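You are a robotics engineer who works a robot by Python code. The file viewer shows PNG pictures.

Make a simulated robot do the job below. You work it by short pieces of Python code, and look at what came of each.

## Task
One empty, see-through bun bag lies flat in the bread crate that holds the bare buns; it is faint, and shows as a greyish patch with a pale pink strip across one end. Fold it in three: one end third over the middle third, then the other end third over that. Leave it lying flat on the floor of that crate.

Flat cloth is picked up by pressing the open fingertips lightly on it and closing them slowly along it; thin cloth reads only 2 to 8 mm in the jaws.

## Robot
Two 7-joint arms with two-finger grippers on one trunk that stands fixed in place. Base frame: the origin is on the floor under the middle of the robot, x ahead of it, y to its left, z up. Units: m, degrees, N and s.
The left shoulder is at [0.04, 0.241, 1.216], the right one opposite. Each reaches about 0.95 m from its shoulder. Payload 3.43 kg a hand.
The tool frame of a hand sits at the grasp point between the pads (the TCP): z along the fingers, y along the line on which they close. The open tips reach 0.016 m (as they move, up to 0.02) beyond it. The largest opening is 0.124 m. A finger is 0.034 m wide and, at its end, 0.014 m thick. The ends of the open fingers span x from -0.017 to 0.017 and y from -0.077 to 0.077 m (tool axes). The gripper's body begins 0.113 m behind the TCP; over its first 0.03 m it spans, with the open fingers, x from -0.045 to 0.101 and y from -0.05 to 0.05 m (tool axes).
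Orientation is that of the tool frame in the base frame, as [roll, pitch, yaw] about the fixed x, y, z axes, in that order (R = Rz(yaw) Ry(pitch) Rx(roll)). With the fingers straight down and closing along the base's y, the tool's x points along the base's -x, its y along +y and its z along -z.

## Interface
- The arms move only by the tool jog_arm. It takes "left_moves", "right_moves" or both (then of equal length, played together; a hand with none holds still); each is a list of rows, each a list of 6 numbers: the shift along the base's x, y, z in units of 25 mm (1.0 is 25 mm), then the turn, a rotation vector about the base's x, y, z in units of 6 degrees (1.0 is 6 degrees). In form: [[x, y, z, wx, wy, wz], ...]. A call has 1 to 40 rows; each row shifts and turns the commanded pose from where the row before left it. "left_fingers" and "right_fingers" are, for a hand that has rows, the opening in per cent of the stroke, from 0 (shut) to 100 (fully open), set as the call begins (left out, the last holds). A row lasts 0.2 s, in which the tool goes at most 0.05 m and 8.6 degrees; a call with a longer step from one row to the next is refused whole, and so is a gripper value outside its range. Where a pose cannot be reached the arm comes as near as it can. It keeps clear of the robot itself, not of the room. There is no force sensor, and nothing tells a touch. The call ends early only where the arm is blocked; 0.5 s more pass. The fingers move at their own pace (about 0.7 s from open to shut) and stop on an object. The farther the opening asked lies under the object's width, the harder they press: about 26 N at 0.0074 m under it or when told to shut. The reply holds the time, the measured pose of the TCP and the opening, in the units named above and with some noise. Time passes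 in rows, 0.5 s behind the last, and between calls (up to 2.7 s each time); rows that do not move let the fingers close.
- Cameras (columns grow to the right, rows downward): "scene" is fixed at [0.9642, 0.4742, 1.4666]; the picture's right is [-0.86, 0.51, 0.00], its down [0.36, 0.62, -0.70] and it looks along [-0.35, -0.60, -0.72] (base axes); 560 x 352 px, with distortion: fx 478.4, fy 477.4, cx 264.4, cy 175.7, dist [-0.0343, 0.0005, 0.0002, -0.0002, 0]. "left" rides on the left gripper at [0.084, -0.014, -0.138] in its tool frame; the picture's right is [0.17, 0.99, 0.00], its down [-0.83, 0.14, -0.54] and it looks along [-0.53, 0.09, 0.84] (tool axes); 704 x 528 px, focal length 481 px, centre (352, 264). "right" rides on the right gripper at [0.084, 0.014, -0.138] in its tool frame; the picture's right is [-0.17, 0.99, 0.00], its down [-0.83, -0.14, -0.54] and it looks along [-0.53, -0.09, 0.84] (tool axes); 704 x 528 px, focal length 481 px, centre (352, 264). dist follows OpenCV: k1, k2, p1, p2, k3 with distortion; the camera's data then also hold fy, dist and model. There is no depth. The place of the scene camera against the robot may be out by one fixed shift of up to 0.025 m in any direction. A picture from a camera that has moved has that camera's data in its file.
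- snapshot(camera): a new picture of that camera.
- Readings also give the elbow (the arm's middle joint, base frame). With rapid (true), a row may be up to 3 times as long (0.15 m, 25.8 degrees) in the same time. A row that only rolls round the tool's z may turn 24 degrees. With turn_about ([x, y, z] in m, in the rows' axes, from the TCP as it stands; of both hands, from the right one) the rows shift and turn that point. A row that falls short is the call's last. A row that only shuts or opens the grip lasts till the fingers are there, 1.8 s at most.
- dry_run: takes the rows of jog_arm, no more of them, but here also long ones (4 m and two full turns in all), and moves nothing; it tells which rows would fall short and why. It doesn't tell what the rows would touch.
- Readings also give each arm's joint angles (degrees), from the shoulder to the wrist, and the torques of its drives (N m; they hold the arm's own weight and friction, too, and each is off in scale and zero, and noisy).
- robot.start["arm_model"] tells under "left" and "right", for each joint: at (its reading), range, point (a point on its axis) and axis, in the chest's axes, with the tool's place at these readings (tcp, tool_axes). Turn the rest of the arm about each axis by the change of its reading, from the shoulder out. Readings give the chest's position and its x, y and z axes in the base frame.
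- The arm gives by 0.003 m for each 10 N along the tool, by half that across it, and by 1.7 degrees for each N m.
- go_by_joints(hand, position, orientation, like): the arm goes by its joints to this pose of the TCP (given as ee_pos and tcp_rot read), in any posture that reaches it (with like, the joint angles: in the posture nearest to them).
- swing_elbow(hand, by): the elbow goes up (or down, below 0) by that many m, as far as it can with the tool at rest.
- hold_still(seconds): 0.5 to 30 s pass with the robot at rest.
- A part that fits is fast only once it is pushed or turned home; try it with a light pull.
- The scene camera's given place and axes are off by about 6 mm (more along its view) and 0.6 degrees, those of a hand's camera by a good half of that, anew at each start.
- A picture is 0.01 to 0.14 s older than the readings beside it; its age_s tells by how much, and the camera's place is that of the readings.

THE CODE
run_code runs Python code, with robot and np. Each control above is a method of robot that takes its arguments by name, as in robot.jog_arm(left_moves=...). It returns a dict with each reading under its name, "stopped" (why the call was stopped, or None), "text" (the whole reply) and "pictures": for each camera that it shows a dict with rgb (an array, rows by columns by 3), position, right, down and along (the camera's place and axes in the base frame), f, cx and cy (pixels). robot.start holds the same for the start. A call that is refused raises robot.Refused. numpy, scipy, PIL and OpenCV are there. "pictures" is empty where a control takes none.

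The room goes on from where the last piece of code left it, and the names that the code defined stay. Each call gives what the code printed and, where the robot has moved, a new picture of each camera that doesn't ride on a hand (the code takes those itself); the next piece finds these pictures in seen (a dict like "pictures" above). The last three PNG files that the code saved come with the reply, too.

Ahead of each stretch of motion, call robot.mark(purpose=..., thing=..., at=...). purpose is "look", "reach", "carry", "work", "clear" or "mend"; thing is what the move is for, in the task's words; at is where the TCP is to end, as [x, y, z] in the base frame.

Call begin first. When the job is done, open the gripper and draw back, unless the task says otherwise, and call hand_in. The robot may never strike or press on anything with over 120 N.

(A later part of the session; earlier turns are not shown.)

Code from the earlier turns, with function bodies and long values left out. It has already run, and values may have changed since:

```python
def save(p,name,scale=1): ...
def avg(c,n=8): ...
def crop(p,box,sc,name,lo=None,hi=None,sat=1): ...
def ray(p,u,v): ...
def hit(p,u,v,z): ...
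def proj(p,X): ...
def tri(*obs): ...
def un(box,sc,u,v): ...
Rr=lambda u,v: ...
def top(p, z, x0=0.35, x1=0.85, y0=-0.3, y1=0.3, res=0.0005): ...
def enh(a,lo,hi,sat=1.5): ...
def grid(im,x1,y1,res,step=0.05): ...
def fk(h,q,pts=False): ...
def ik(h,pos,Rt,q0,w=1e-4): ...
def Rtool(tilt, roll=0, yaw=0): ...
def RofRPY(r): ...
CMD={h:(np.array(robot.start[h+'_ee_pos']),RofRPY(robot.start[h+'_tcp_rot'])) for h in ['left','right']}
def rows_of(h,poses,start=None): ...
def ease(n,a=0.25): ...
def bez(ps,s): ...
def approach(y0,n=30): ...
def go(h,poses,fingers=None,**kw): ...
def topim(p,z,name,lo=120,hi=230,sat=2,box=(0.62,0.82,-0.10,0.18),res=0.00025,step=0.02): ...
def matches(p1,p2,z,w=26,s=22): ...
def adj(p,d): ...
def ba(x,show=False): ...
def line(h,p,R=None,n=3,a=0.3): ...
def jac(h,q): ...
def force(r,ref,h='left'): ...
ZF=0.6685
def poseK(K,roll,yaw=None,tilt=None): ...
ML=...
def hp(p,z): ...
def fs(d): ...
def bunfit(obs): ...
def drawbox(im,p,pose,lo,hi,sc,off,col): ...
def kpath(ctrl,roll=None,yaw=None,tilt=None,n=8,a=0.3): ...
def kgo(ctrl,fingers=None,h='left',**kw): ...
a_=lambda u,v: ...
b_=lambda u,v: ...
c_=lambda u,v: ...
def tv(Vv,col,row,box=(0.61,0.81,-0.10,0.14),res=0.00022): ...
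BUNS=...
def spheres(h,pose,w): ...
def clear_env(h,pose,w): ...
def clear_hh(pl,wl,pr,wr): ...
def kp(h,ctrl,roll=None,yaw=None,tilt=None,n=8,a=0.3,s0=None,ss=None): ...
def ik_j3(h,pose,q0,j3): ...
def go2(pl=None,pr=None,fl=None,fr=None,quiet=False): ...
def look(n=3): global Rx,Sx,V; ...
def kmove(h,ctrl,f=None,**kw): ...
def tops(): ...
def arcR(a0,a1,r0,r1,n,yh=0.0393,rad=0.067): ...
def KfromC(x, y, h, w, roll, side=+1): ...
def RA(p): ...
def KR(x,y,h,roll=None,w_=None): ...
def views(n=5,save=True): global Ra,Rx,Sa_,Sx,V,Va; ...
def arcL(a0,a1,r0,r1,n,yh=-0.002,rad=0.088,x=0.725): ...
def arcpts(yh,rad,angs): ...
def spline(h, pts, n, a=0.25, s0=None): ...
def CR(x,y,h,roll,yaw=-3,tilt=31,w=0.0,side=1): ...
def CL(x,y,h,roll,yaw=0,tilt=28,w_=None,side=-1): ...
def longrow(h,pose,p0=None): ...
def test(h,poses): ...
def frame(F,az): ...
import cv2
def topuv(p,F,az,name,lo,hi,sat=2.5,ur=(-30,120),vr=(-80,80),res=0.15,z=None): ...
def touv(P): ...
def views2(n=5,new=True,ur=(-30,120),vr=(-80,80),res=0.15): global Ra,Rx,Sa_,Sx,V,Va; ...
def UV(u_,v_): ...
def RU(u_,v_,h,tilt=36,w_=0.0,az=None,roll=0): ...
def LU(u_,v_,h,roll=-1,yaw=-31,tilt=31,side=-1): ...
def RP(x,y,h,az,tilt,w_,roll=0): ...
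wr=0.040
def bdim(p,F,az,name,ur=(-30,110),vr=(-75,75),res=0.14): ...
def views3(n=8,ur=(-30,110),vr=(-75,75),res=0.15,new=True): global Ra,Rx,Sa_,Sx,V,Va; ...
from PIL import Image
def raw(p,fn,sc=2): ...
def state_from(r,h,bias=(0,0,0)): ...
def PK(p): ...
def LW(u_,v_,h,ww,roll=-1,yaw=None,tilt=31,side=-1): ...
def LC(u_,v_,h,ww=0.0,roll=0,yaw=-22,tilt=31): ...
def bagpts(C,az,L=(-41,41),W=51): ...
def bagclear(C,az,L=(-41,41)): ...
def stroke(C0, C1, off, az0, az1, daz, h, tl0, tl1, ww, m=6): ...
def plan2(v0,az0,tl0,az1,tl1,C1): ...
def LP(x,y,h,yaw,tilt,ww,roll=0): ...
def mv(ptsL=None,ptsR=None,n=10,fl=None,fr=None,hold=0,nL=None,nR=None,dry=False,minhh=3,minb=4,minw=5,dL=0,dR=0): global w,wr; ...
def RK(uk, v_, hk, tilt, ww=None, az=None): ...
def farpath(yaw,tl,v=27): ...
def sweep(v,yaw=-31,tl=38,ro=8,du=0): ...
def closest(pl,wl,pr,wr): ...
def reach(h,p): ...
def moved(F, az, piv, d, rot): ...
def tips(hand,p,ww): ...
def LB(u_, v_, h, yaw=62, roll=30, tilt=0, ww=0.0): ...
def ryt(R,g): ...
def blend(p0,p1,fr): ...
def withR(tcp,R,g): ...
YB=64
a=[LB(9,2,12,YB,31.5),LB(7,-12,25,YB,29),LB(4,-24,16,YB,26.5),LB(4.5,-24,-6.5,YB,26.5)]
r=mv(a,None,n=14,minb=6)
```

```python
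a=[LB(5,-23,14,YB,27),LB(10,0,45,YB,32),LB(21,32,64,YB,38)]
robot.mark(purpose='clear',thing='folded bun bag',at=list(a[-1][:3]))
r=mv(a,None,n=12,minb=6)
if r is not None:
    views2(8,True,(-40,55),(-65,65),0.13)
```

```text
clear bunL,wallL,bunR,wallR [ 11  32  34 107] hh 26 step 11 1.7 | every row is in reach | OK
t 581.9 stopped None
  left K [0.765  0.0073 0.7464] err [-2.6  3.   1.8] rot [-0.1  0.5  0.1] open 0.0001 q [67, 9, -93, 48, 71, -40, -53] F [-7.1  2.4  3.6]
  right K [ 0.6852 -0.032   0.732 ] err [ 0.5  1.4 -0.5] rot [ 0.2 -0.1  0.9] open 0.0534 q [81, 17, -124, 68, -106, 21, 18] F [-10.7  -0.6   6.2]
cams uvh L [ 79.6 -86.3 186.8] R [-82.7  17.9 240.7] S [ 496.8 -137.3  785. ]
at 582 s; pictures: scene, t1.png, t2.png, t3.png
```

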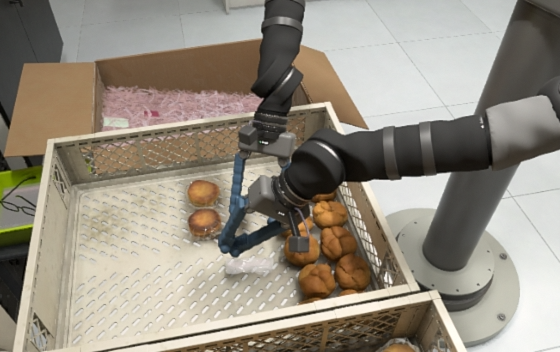

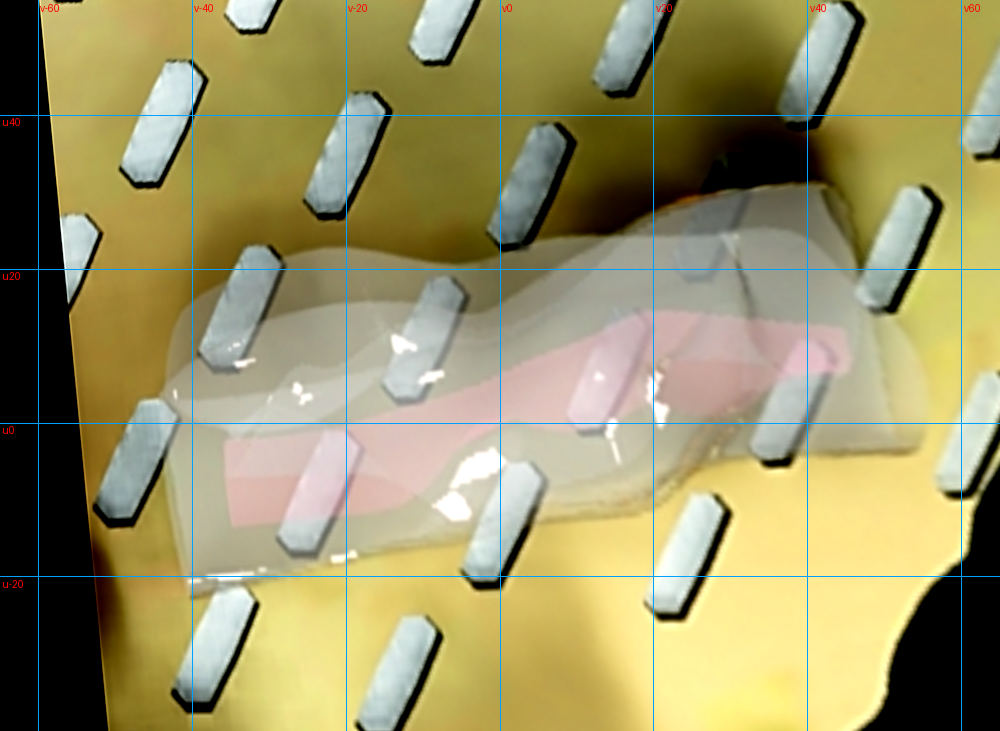

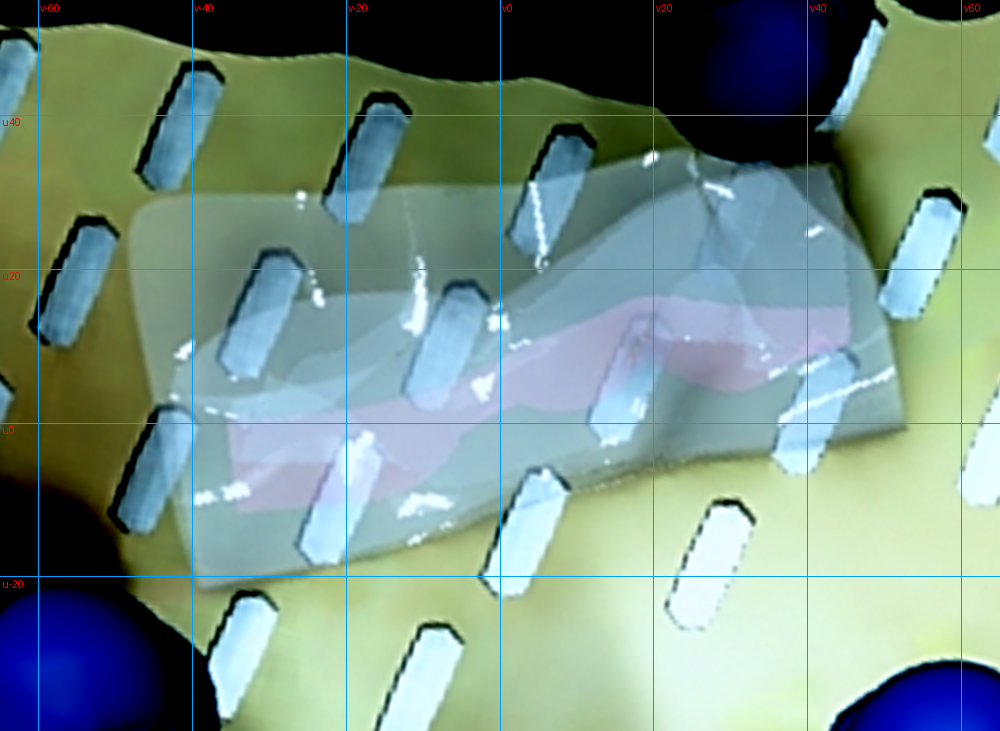

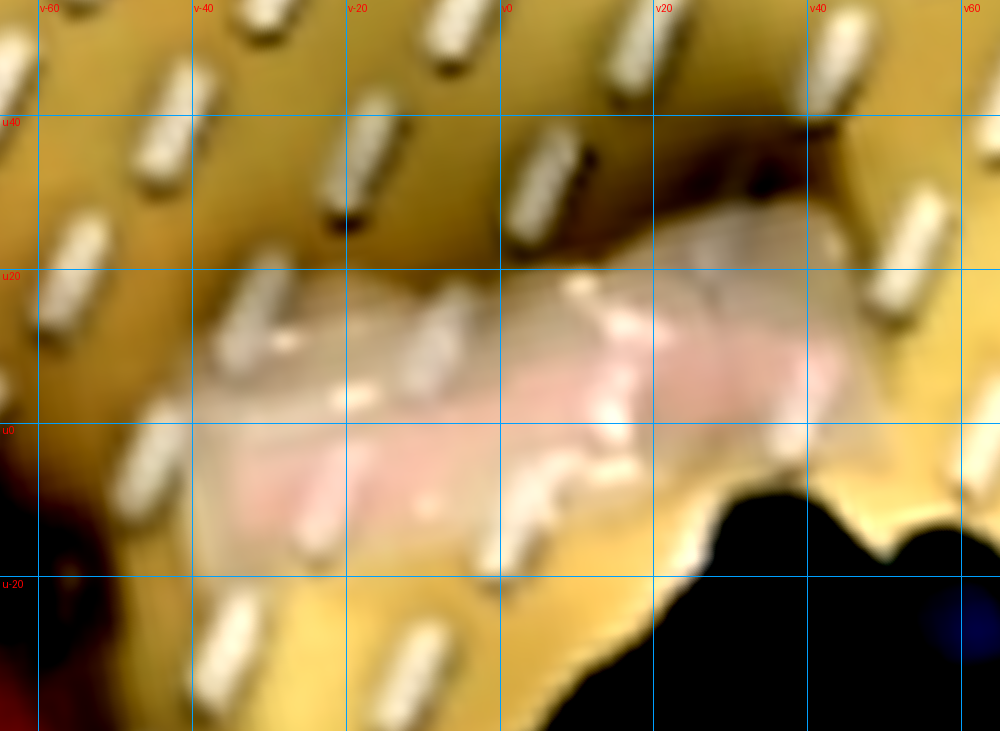

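```python
V=avg('left',16);Rx=avg('right',16); Va,Ra=adj(V,ML),RA(Rx)
def box(p,m=12):
    P=np.array([[*UV(a,b),ZF] for a in (-28,42) for b in (-52,60)]); q=np.asarray(proj(p,P)); return (int(max(q[:,0].min()-m,0)),int(max(q[:,1].min()-m,0)),int(min(q[:,0].max()+m,704)),int(min(q[:,1].max()+m,528)))
def layer(p,name,sc=5):
    x0,y0,x1,y1=box(p); a=p['rgb'].astype(np.float32); g=(a[...,2]-0.5*(a[...,0]+a[...,1]))/(a.mean(2)+20)
    t=g[y0:y1,x0:x1]; ok=a.mean(2)[y0:y1,x0:x1]>120; lo,hi=np.percentile(t[ok],[10,92])
    t=cv2.resize(np.clip((t-lo)/(hi-lo),0,1),None,fx=sc,fy=sc,interpolation=cv2.INTER_CUBIC); Image.fromarray(np.uint8(np.clip(t,0,1)*255)).save(name)
print(box(Va),box(Ra))
crop(V,box(Va),4,'a.png',140,225,2); crop(Rx,box(Ra),5,'b.png',160,250,2); layer(Va,'c.png',4)
```

```text
(0, 44, 315, 268) (204, 21, 469, 229)
at 582 s; pictures: a.png, b.png, c.png
```

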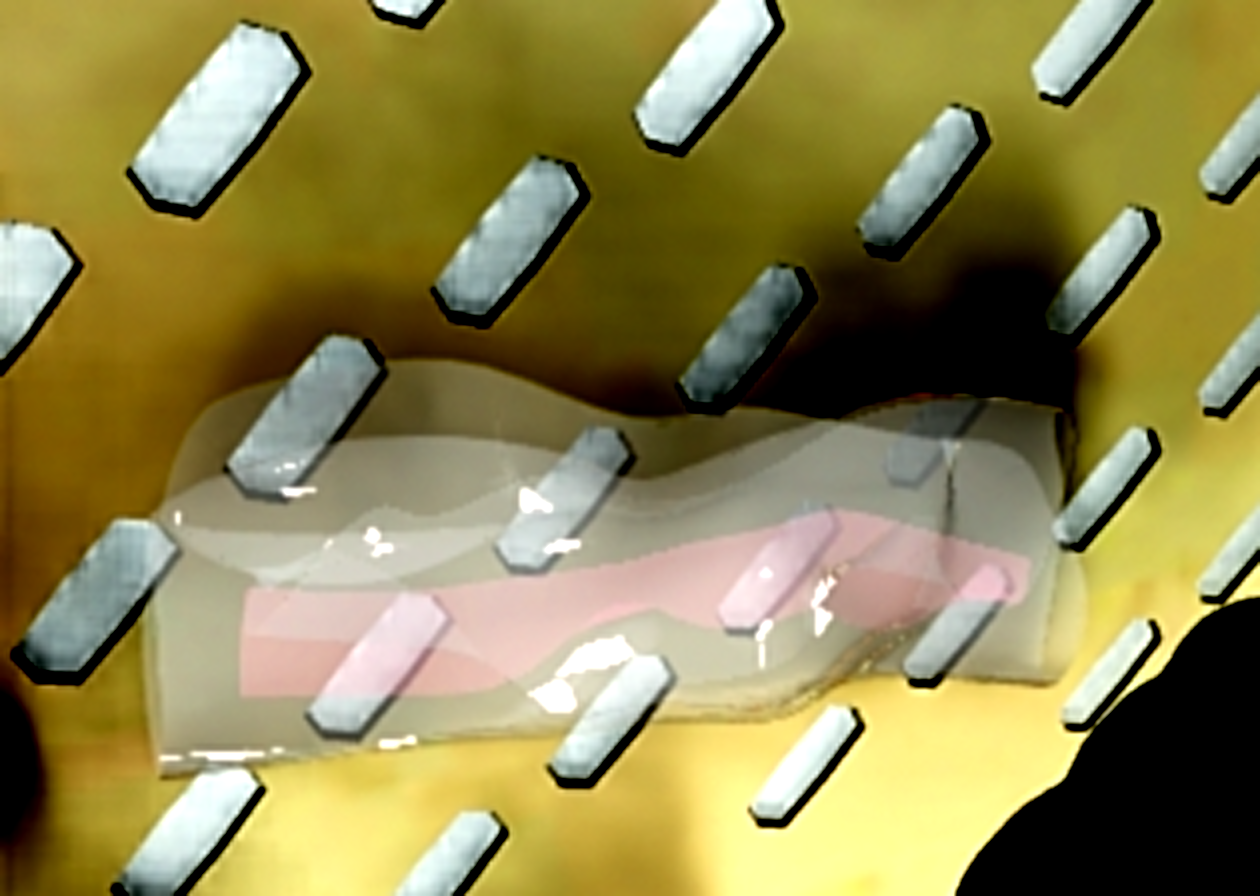

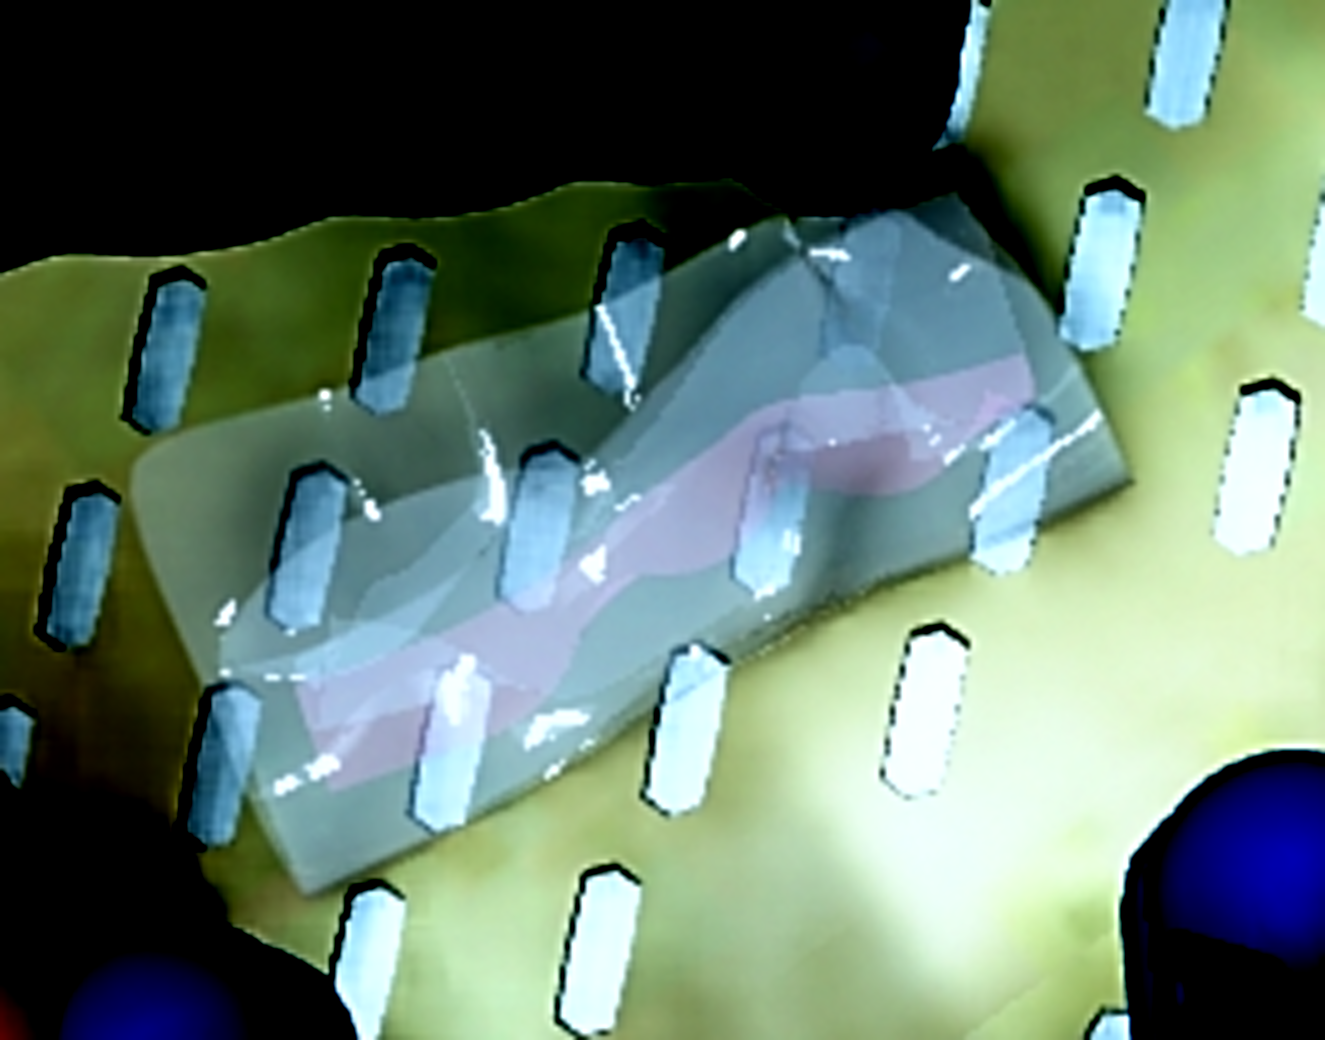

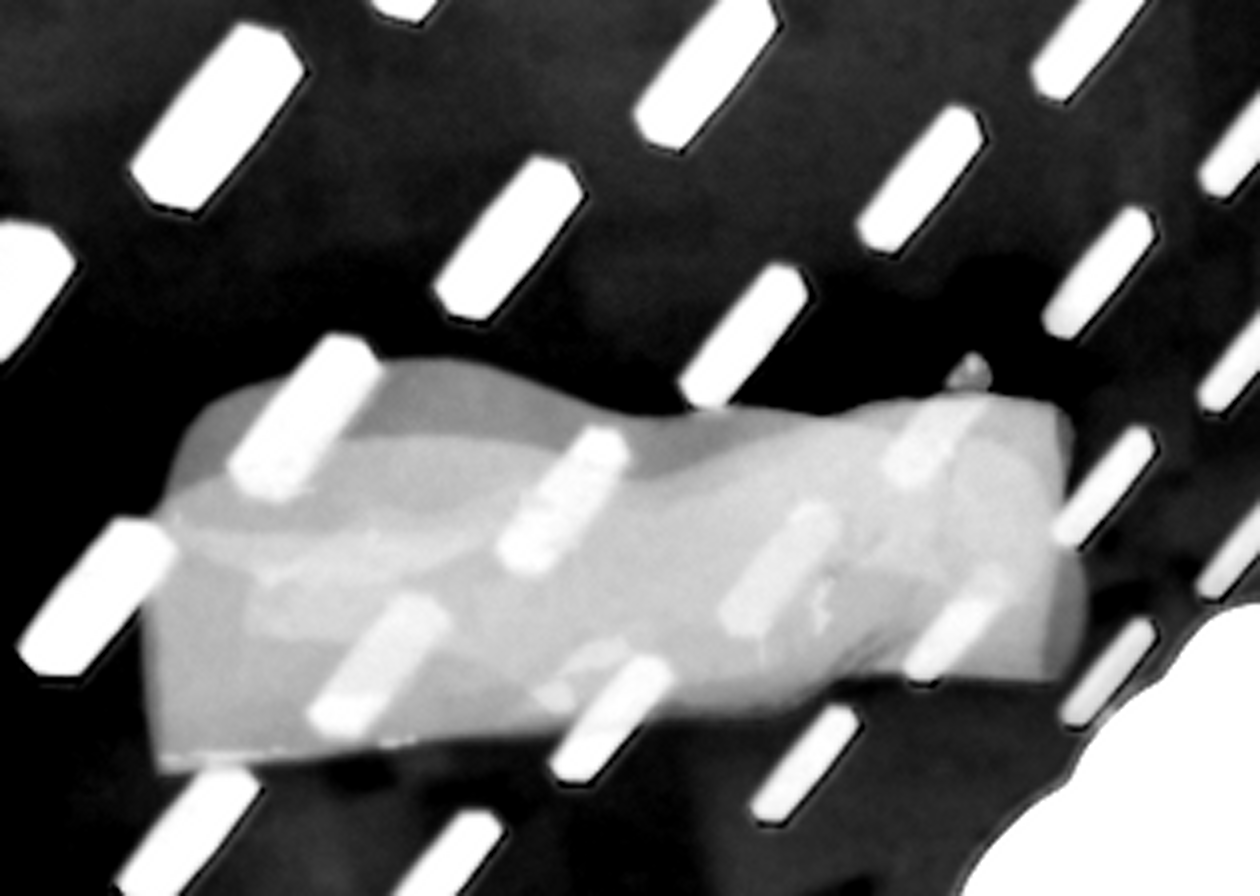

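```python
print(BUNS,[touv((b[0],b[1],ZF)).tolist() for b in BUNS[:8]])
for (u_,v_,ro,yb) in [(7,16,34,62),(15,-33,26,60),(15,-33,24,60),(15,-33,22,60),(18,-33,24,55),(15,-35,24,64),(15,-35,22,64)]:
    q=LB(u_,v_,-6.5,yb,ro); print((u_,v_,ro,yb),reach('left',q)[:80],clear_env('left',PK(q),0),closest(PK(q),0,CMD['right'],wr)[0])
```

```text
[(0.645, 0.126, 0.034), (0.607, -0.01, 0.036), (0.695, 0.183, 0.035), (0.633, 0.054, 0.034), (0.765, -0.101, 0.036), (0.732, -0.177, 0.038), (0.572, -0.085, 0.034), (0.58, 0.14, 0.035), (0.57, 0.06, 0.035), (0.635, 0.2, 0.035), (0.54, 0.0, 0.035)] [[21.9, -130.2, 0.0], [-104.6, -67.4, 0.0], [97.7, -131.2, 0.0], [-39.7, -90.9, 0.0], [-66.5, 110.9, 0.0], [-145.1, 137.2, 0.0], [-183.8, -43.2, 0.0], [-11.2, -187.8, 0.0]]
(7, 16, 34, 62) ok (27, 40, np.float64(-6.5)) 11
(15, -33, 26, 60) ok (12, 15, np.float64(-6.5)) 41
(15, -33, 24, 60) ok (14, 16, np.float64(-6.5)) 40
(15, -33, 22, 60) ok (15, 17, np.float64(-6.5)) 39
(18, -33, 24, 55) ok (18, 9, np.float64(-6.5)) 46
(15, -35, 24, 64) ok (12, 19, np.float64(-6.5)) 37
(15, -35, 22, 64) ok (14, 20, np.float64(-6.5)) 37
at 582 s; pictures: scene
```

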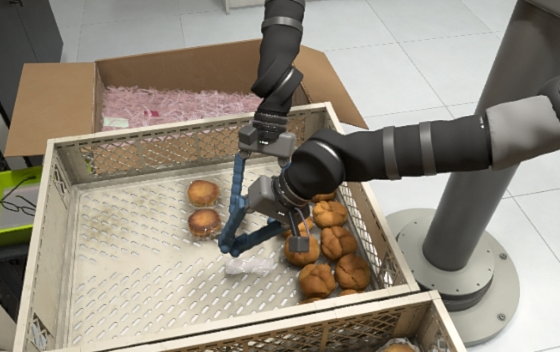

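```python
a=[LB(7,18,24,63,34),LB(7,17,-6.5,63,34)]
robot.mark(purpose='work',thing='folded bun bag (press the fold flat)',at=list(a[-1][:3]))
r=mv(a,None,n=11)
if r is not None:
    print(tips('left',(np.array(r['left_ee_pos']),RofRPY(r['left_tcp_rot'])),0))
    views2(4,True,(-40,55),(-65,65),0.13)
```

```text
clear bunL,wallL,bunR,wallR [ 27  40  34 107] hh 9 step 9 1.1 | every row is in reach | OK
t 584.4 stopped None
  left K [0.7451 0.006  0.6792] err [-2.   2.1  5.6] rot [0.  0.2 0.1] open 0.0001 q [61, 3, -91, 34, 76, -37, -66] F [-7.1  2.2 10.6]
  right K [ 0.685  -0.032   0.7322] err [ 0.3  1.4 -0.3] rot [ 0.1 -0.1  0.9] open 0.0534 q [81, 17, -124, 68, -106, 21, 18] F [-9.9  0.   5.2]
[[-1.5, 16.4, 7.6], [15.9, 11.7, 7.6], [2.2, 30.0, 17.1], [19.6, 25.3, 17.0]]
cams uvh L [ 70.4 -91.5 125.2] R [-82.9  17.7 240.9] S [ 496.8 -137.3  785. ]
at 584 s; pictures: scene, t1.png, t2.png, t3.png
```

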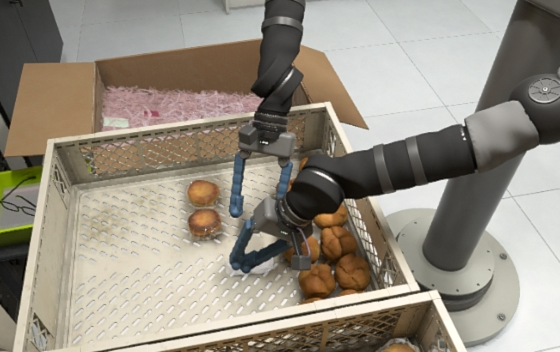

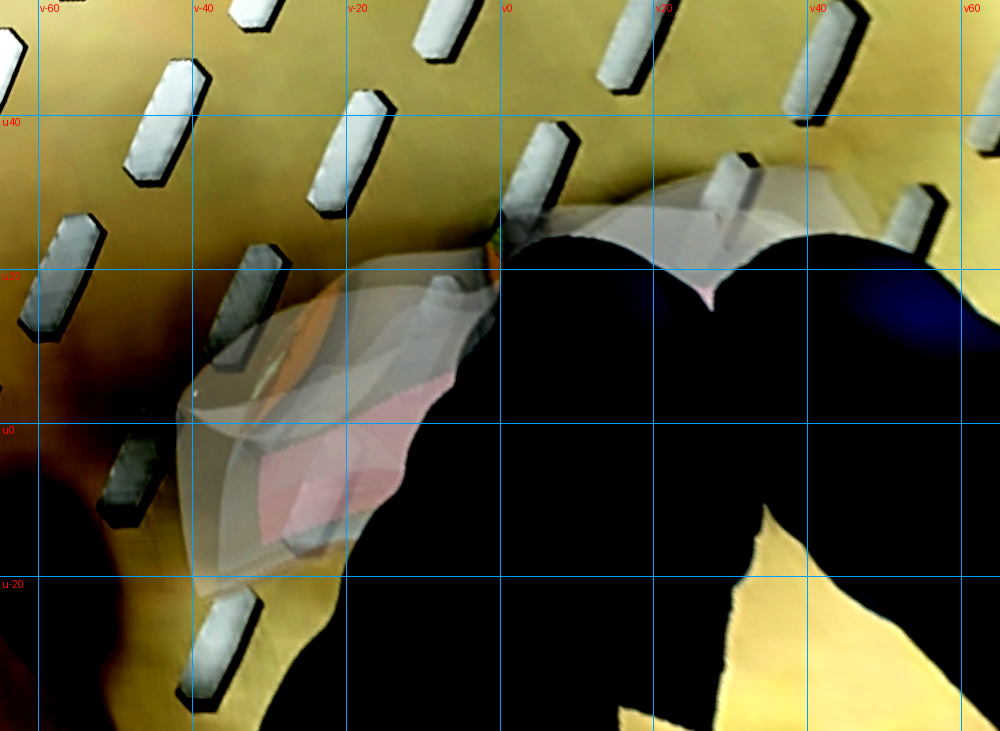

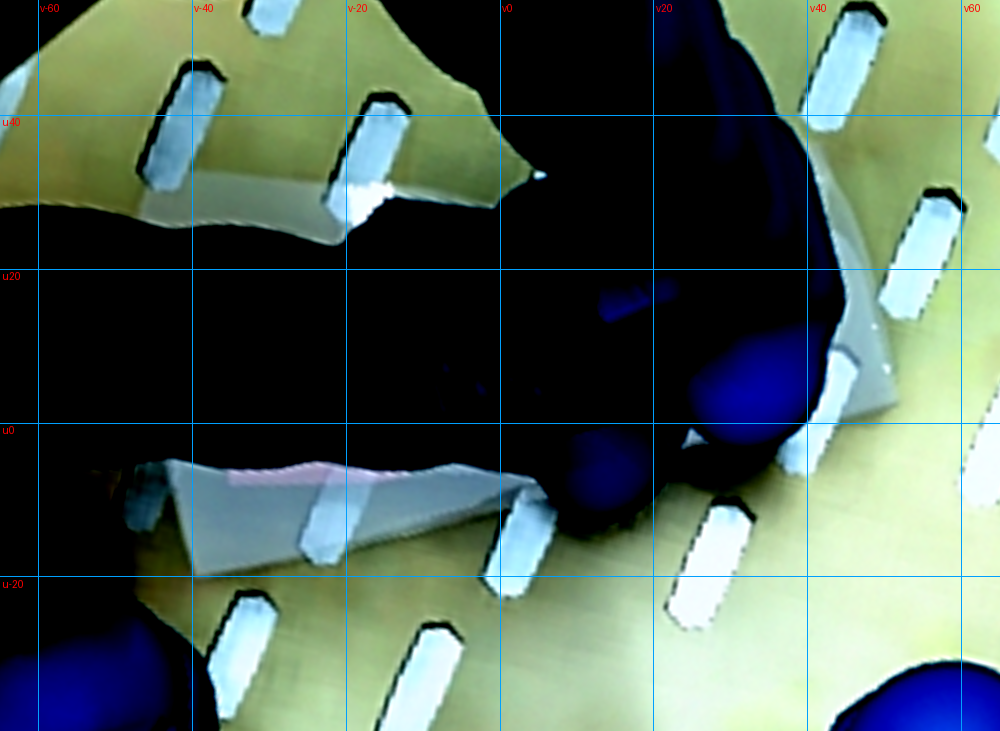

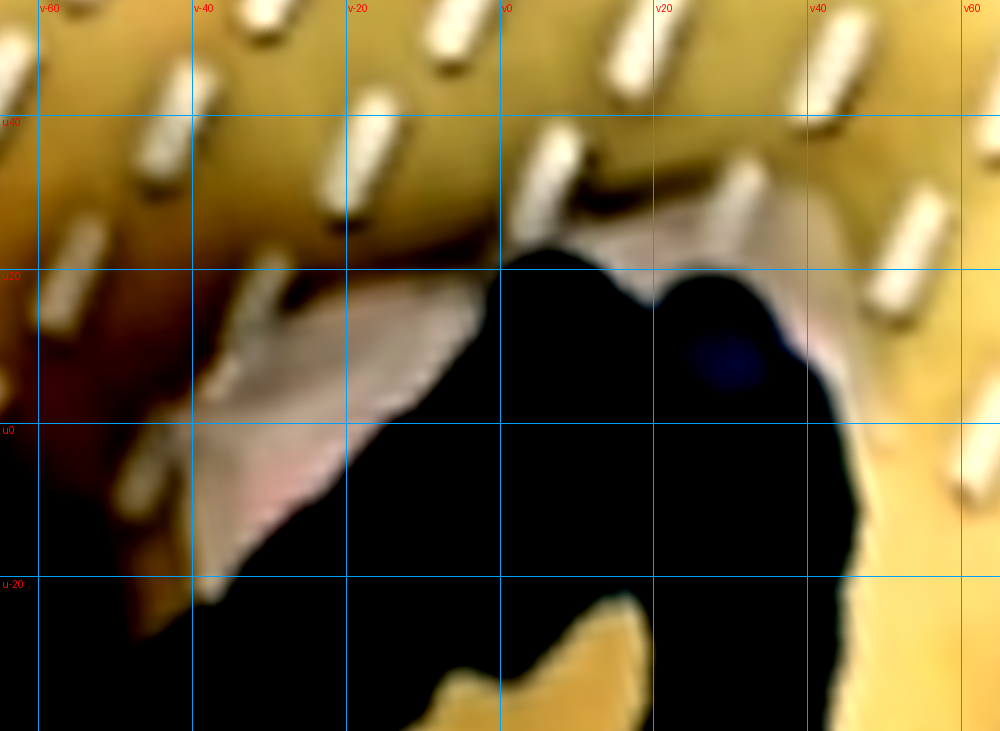

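```python
a=[LB(7.5,16,14,63,33.5),LB(10,-8,28,63,29),LB(12.5,-28,20,62,24.5),LB(13.5,-33,-6.5,62,24)]
robot.mark(purpose='work',thing='folded bun bag (press the near corner flat)',at=list(a[-1][:3]))
r=mv(a,None,n=16)
if r is not None:
    print(tips('left',(np.array(r['left_ee_pos']),RofRPY(r['left_tcp_rot'])),0))
    views2(4,True,(-40,55),(-65,65),0.13)
```

```text
clear bunL,wallL,bunR,wallR [ 12  19  34 107] hh 10 step 9 1.9 | every row is in reach | OK
t 587.9 stopped None
  left K [0.7122 0.0429 0.6781] err [-2.3  1.   5.9] rot [-0. -0.  0.] open 0.0001 q [63, 8, -92, 42, 83, -50, -64] F [-2.9  0.6  5.7]
  right K [ 0.6851 -0.032   0.7321] err [ 0.4  1.4 -0.4] rot [ 0.2 -0.1  1. ] open 0.0534 q [81, 17, -124, 68, -106, 21, 18] F [-10.   -0.3   5.2]
[[3.9, -33.2, 7.9], [21.4, -37.6, 7.9], [7.7, -18.1, 14.8], [25.1, -22.5, 14.8]]
cams uvh L [  82.2 -120.   137.1] R [-82.8  17.8 240.8] S [ 496.8 -137.3  785. ]
at 588 s; pictures: scene, t1.png, t2.png, t3.png
```

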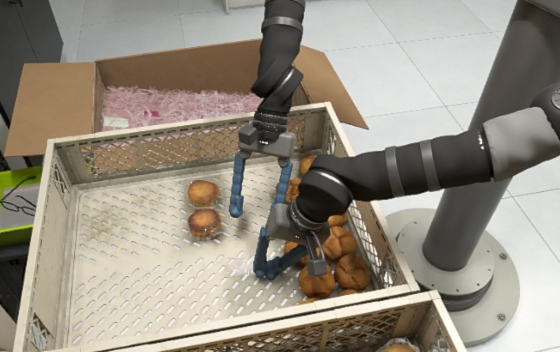

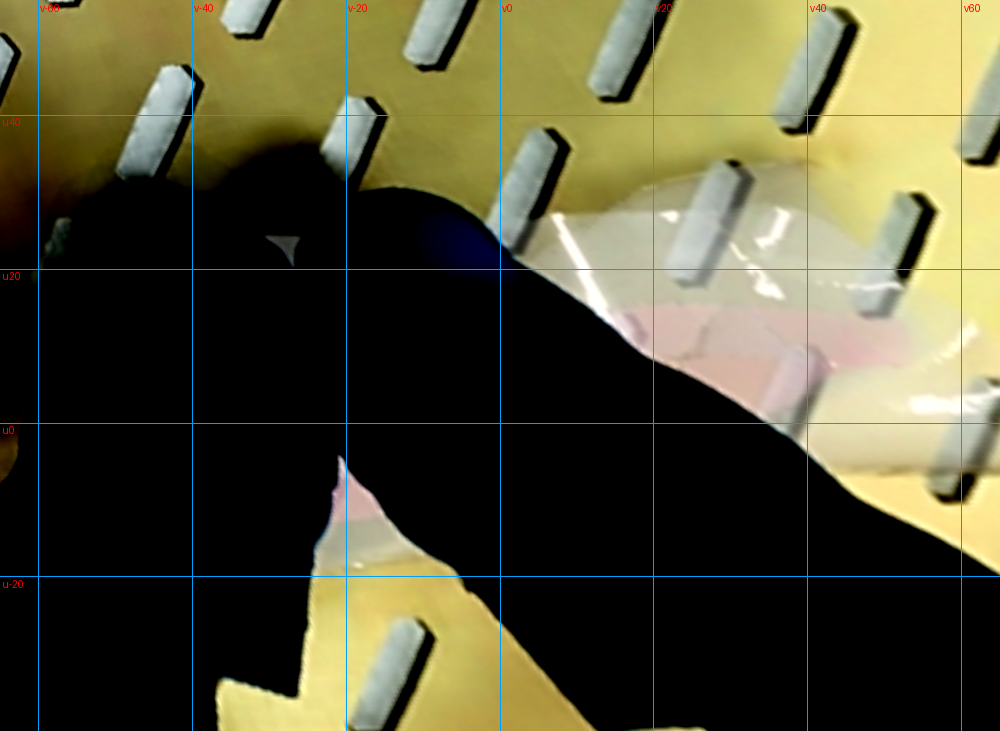

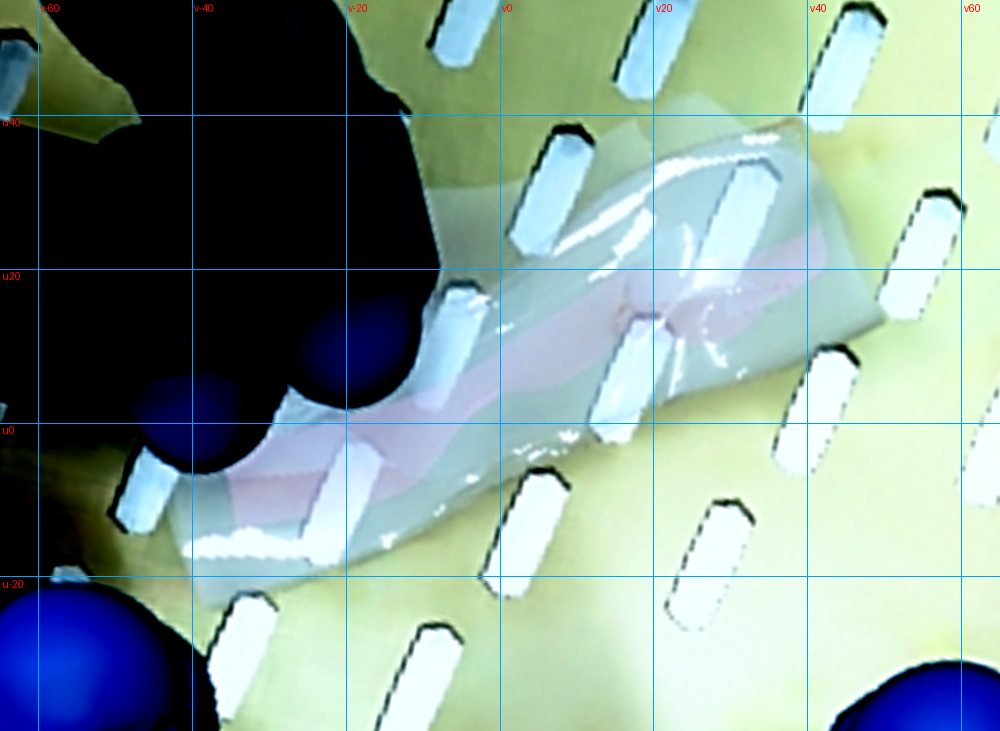

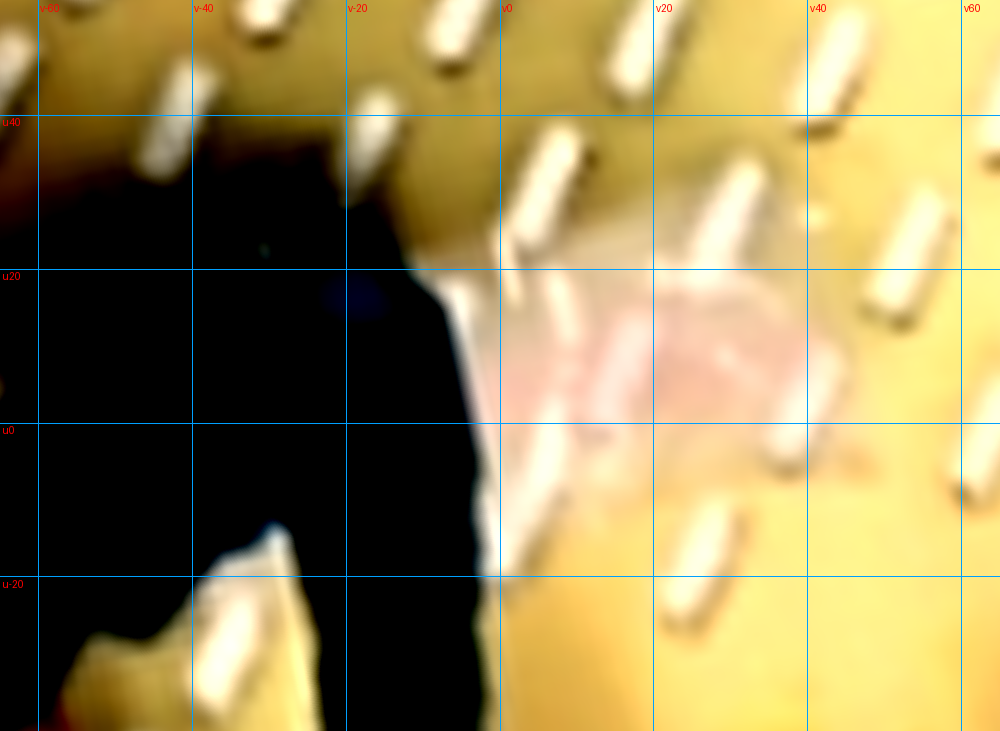

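```python
a=[LB(14,-32,14,62,24.5),LB(16,-5,46,63,31),LB(24,32,66,64,38)]
robot.mark(purpose='clear',thing='folded bun bag',at=list(a[-1][:3]))
r=mv(a,None,n=13,minb=6)
if r is not None:
    views2(8,True,(-40,55),(-65,65),0.13)
```

```text
clear bunL,wallL,bunR,wallR [ 14  19  34 107] hh 36 step 11 2.0 | every row is in reach | OK
t 590.9 stopped None
  left K [0.766  0.0092 0.7484] err [-3.6  2.6  1.8] rot [-0.   0.4 -0.1] open 0.0001 q [67, 9, -92, 48, 71, -40, -54] F [-6.4  2.4  2.6]
  right K [ 0.6852 -0.032   0.732 ] err [ 0.5  1.4 -0.5] rot [ 0.2 -0.1  1. ] open 0.0534 q [81, 17, -124, 68, -106, 21, 18] F [-10.2  -0.4   5.5]
cams uvh L [ 82.9 -85.  188.7] R [-82.7  18.  240.7] S [ 496.8 -137.3  785. ]
at 591 s; pictures: scene, t1.png, t2.png, t3.png
```

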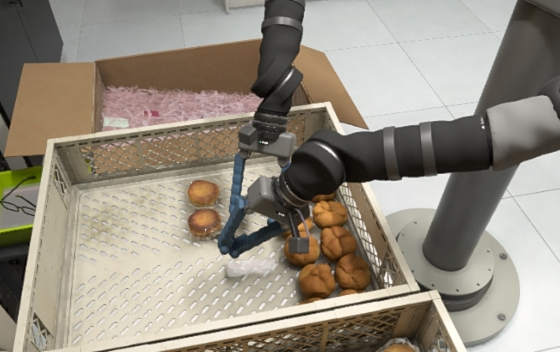

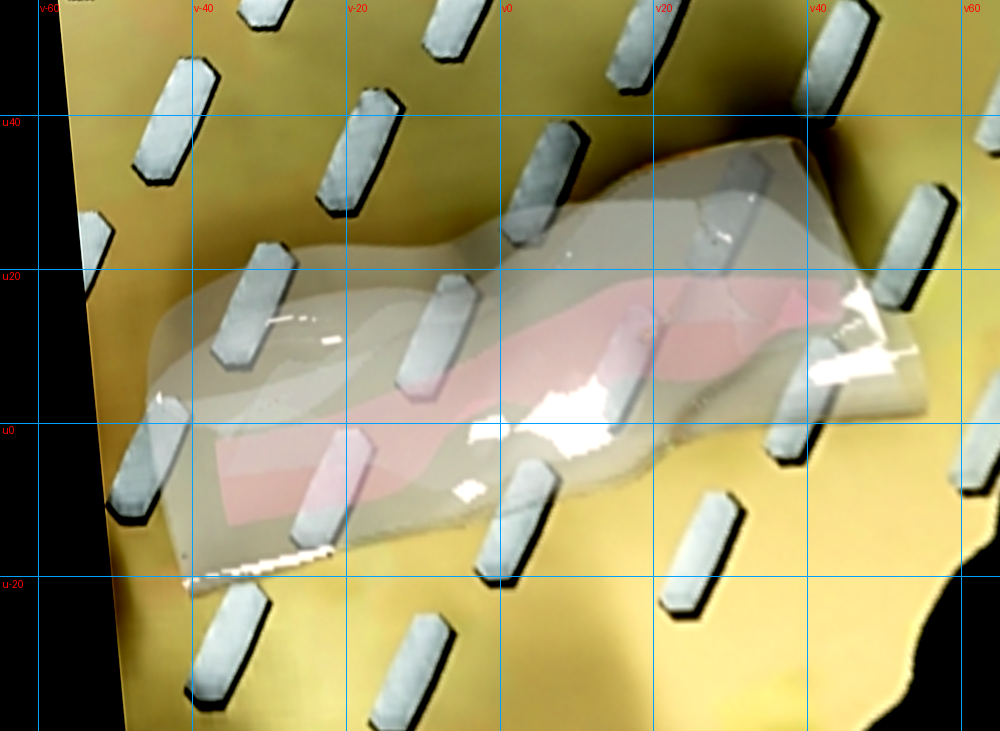

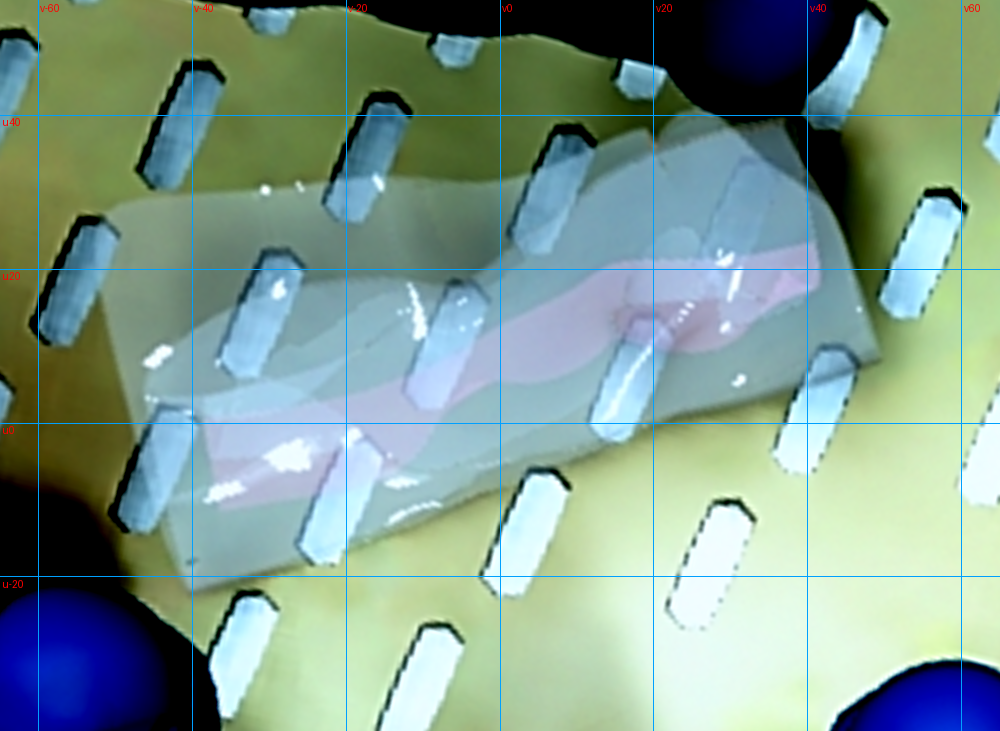

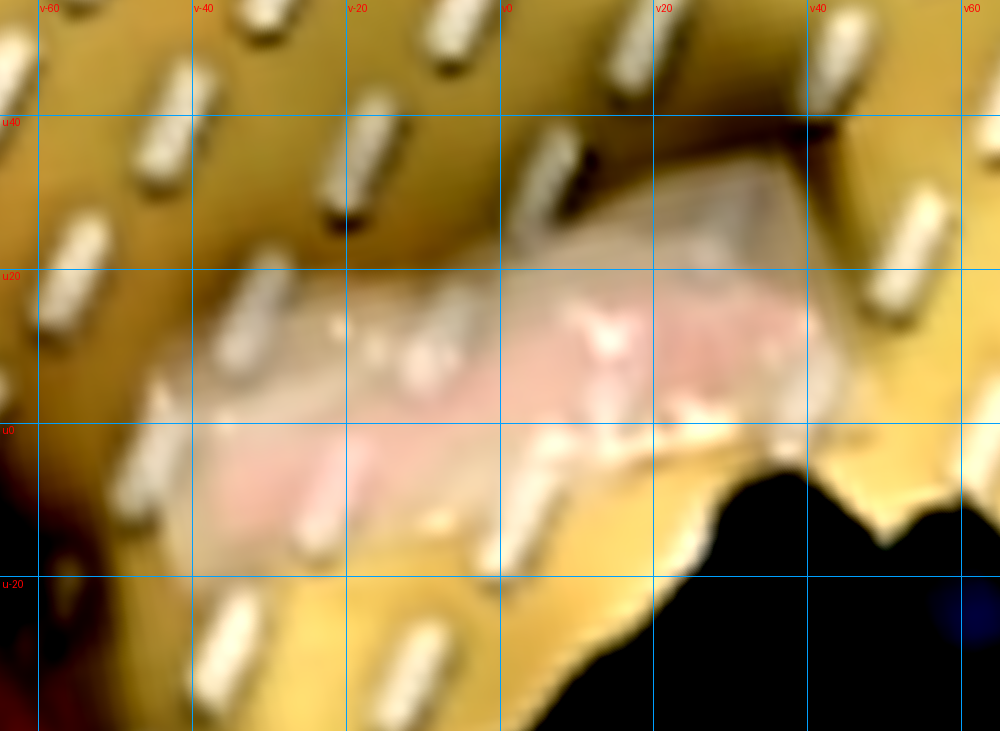

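```python
aL=[(0.755,0.035,0.83,36,60,0),(0.70,0.12,0.93,30,52,4)]
aR=[(0.675,-0.05,0.81,0,40,34),(0.64,-0.13,0.92,0,34,30)]
robot.mark(purpose='clear',thing='folded bun bag',at=list(aL[-1][:3]))
r=mv(aL,aR,n=14,fl=100,fr=100,minb=10,minw=15,minhh=10)
if r is not None:
    views2(8,True,(-45,60),(-70,70),0.15)
```

```text
clear bunL,wallL,bunR,wallR [ 47  39  36 108] hh 37 step 22 1.5 | every row is in reach | OK
t 594.0 stopped None
  left K [0.698  0.1226 0.9333] err [-2.   2.7  3.3] rot [-0.1  0.5  0.4] open 0.1236 q [84, 35, -91, 85, 93, -68, -54] F [-1.5 -0.5 -2.9]
  right K [ 0.6409 -0.1293  0.9197] err [ 0.9  0.7 -0.3] rot [0.1 0.  0.9] open 0.124 q [108, 34, -126, 97, -105, 41, 21] F [-5.8  1.5  1.9]
cams uvh L [ 134.5 -183.6  390.8] R [-166.4   51.8  429. ] S [ 496.8 -137.3  785. ]
at 594 s; pictures: scene, t1.png, t2.png, t3.png
```

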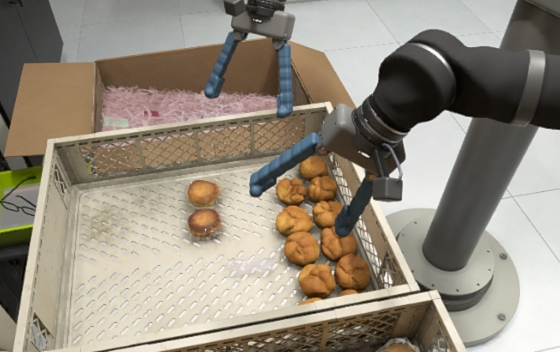

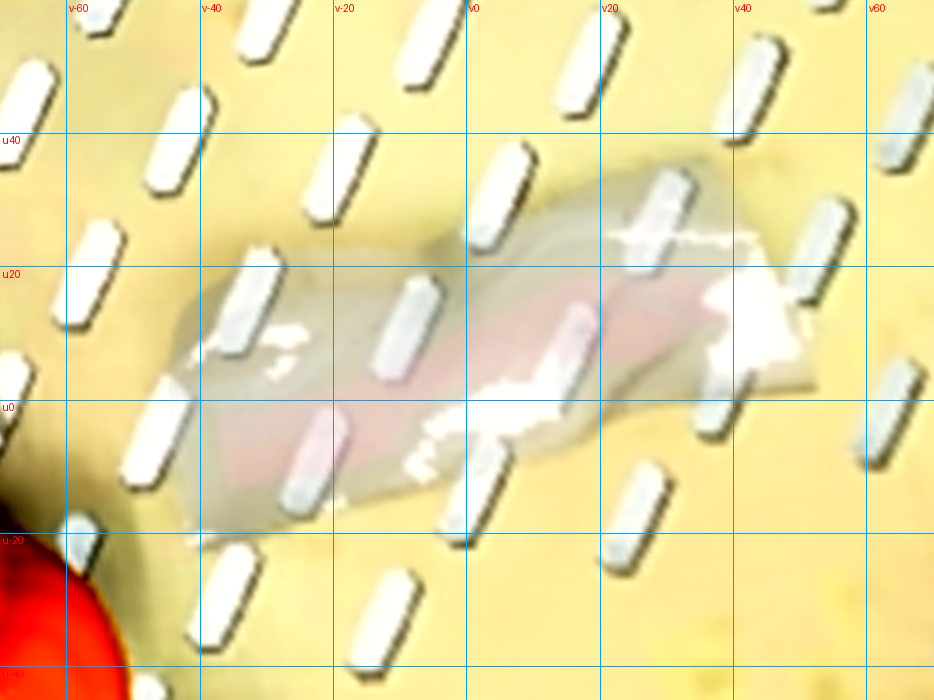

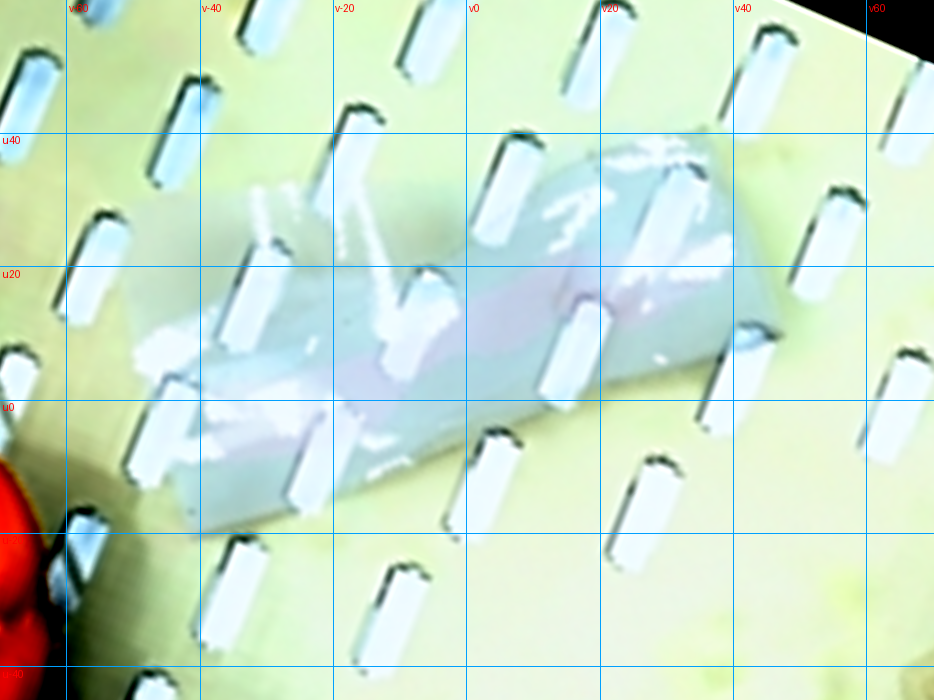

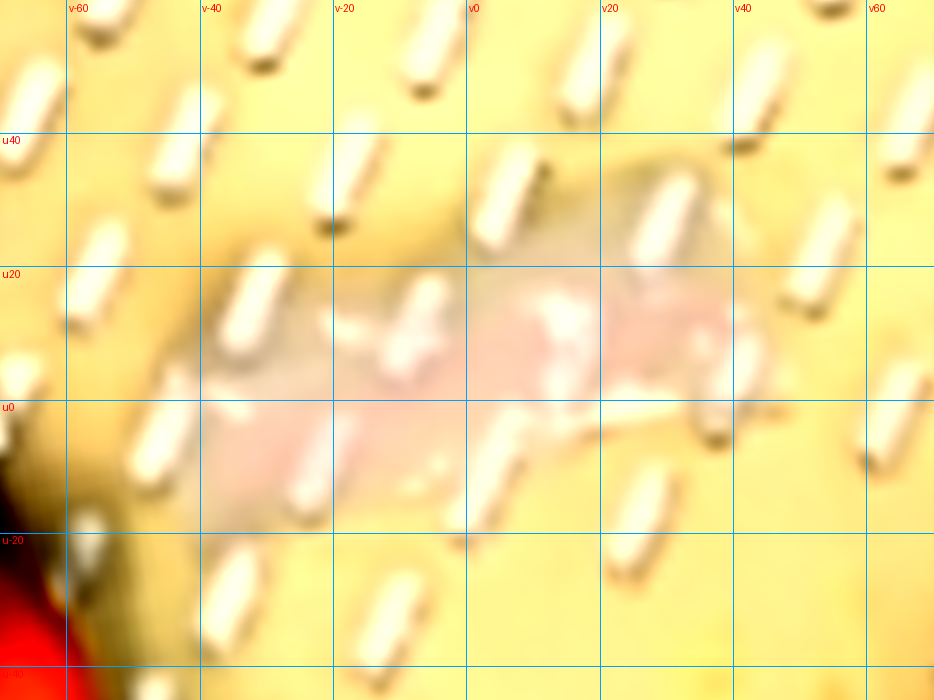

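```python
A0=avg('left',6); robot.hold_still(seconds=6); A1=avg('left',6); S=avg('scene',6)
x0,y0,x1,y1=box(adj(A1,ML)); print('bag change',np.abs(A1['rgb']-A0['rgb'])[y0:y1,x0:x1].mean())
s0=np.asarray(robot.start['pictures']['scene']['rgb']).astype(float)
im=np.hstack([s0[140:320,160:400],S['rgb'][140:320,160:400]]); Image.fromarray(np.uint8(np.clip(cv2.resize(im,None,fx=3,fy=3,interpolation=cv2.INTER_CUBIC),0,255))).save('a.png')
im=np.hstack([A0['rgb'][y0:y1,x0:x1],A1['rgb'][y0:y1,x0:x1]]); Image.fromarray(np.uint8(np.clip((cv2.resize(im,None,fx=4,fy=4,interpolation=cv2.INTER_CUBIC)-140)*2.4,0,255))).save('b.png')
```

```text
bag change 1.5394050050545687
at 600 s; pictures: scene, a.png, b.png
```

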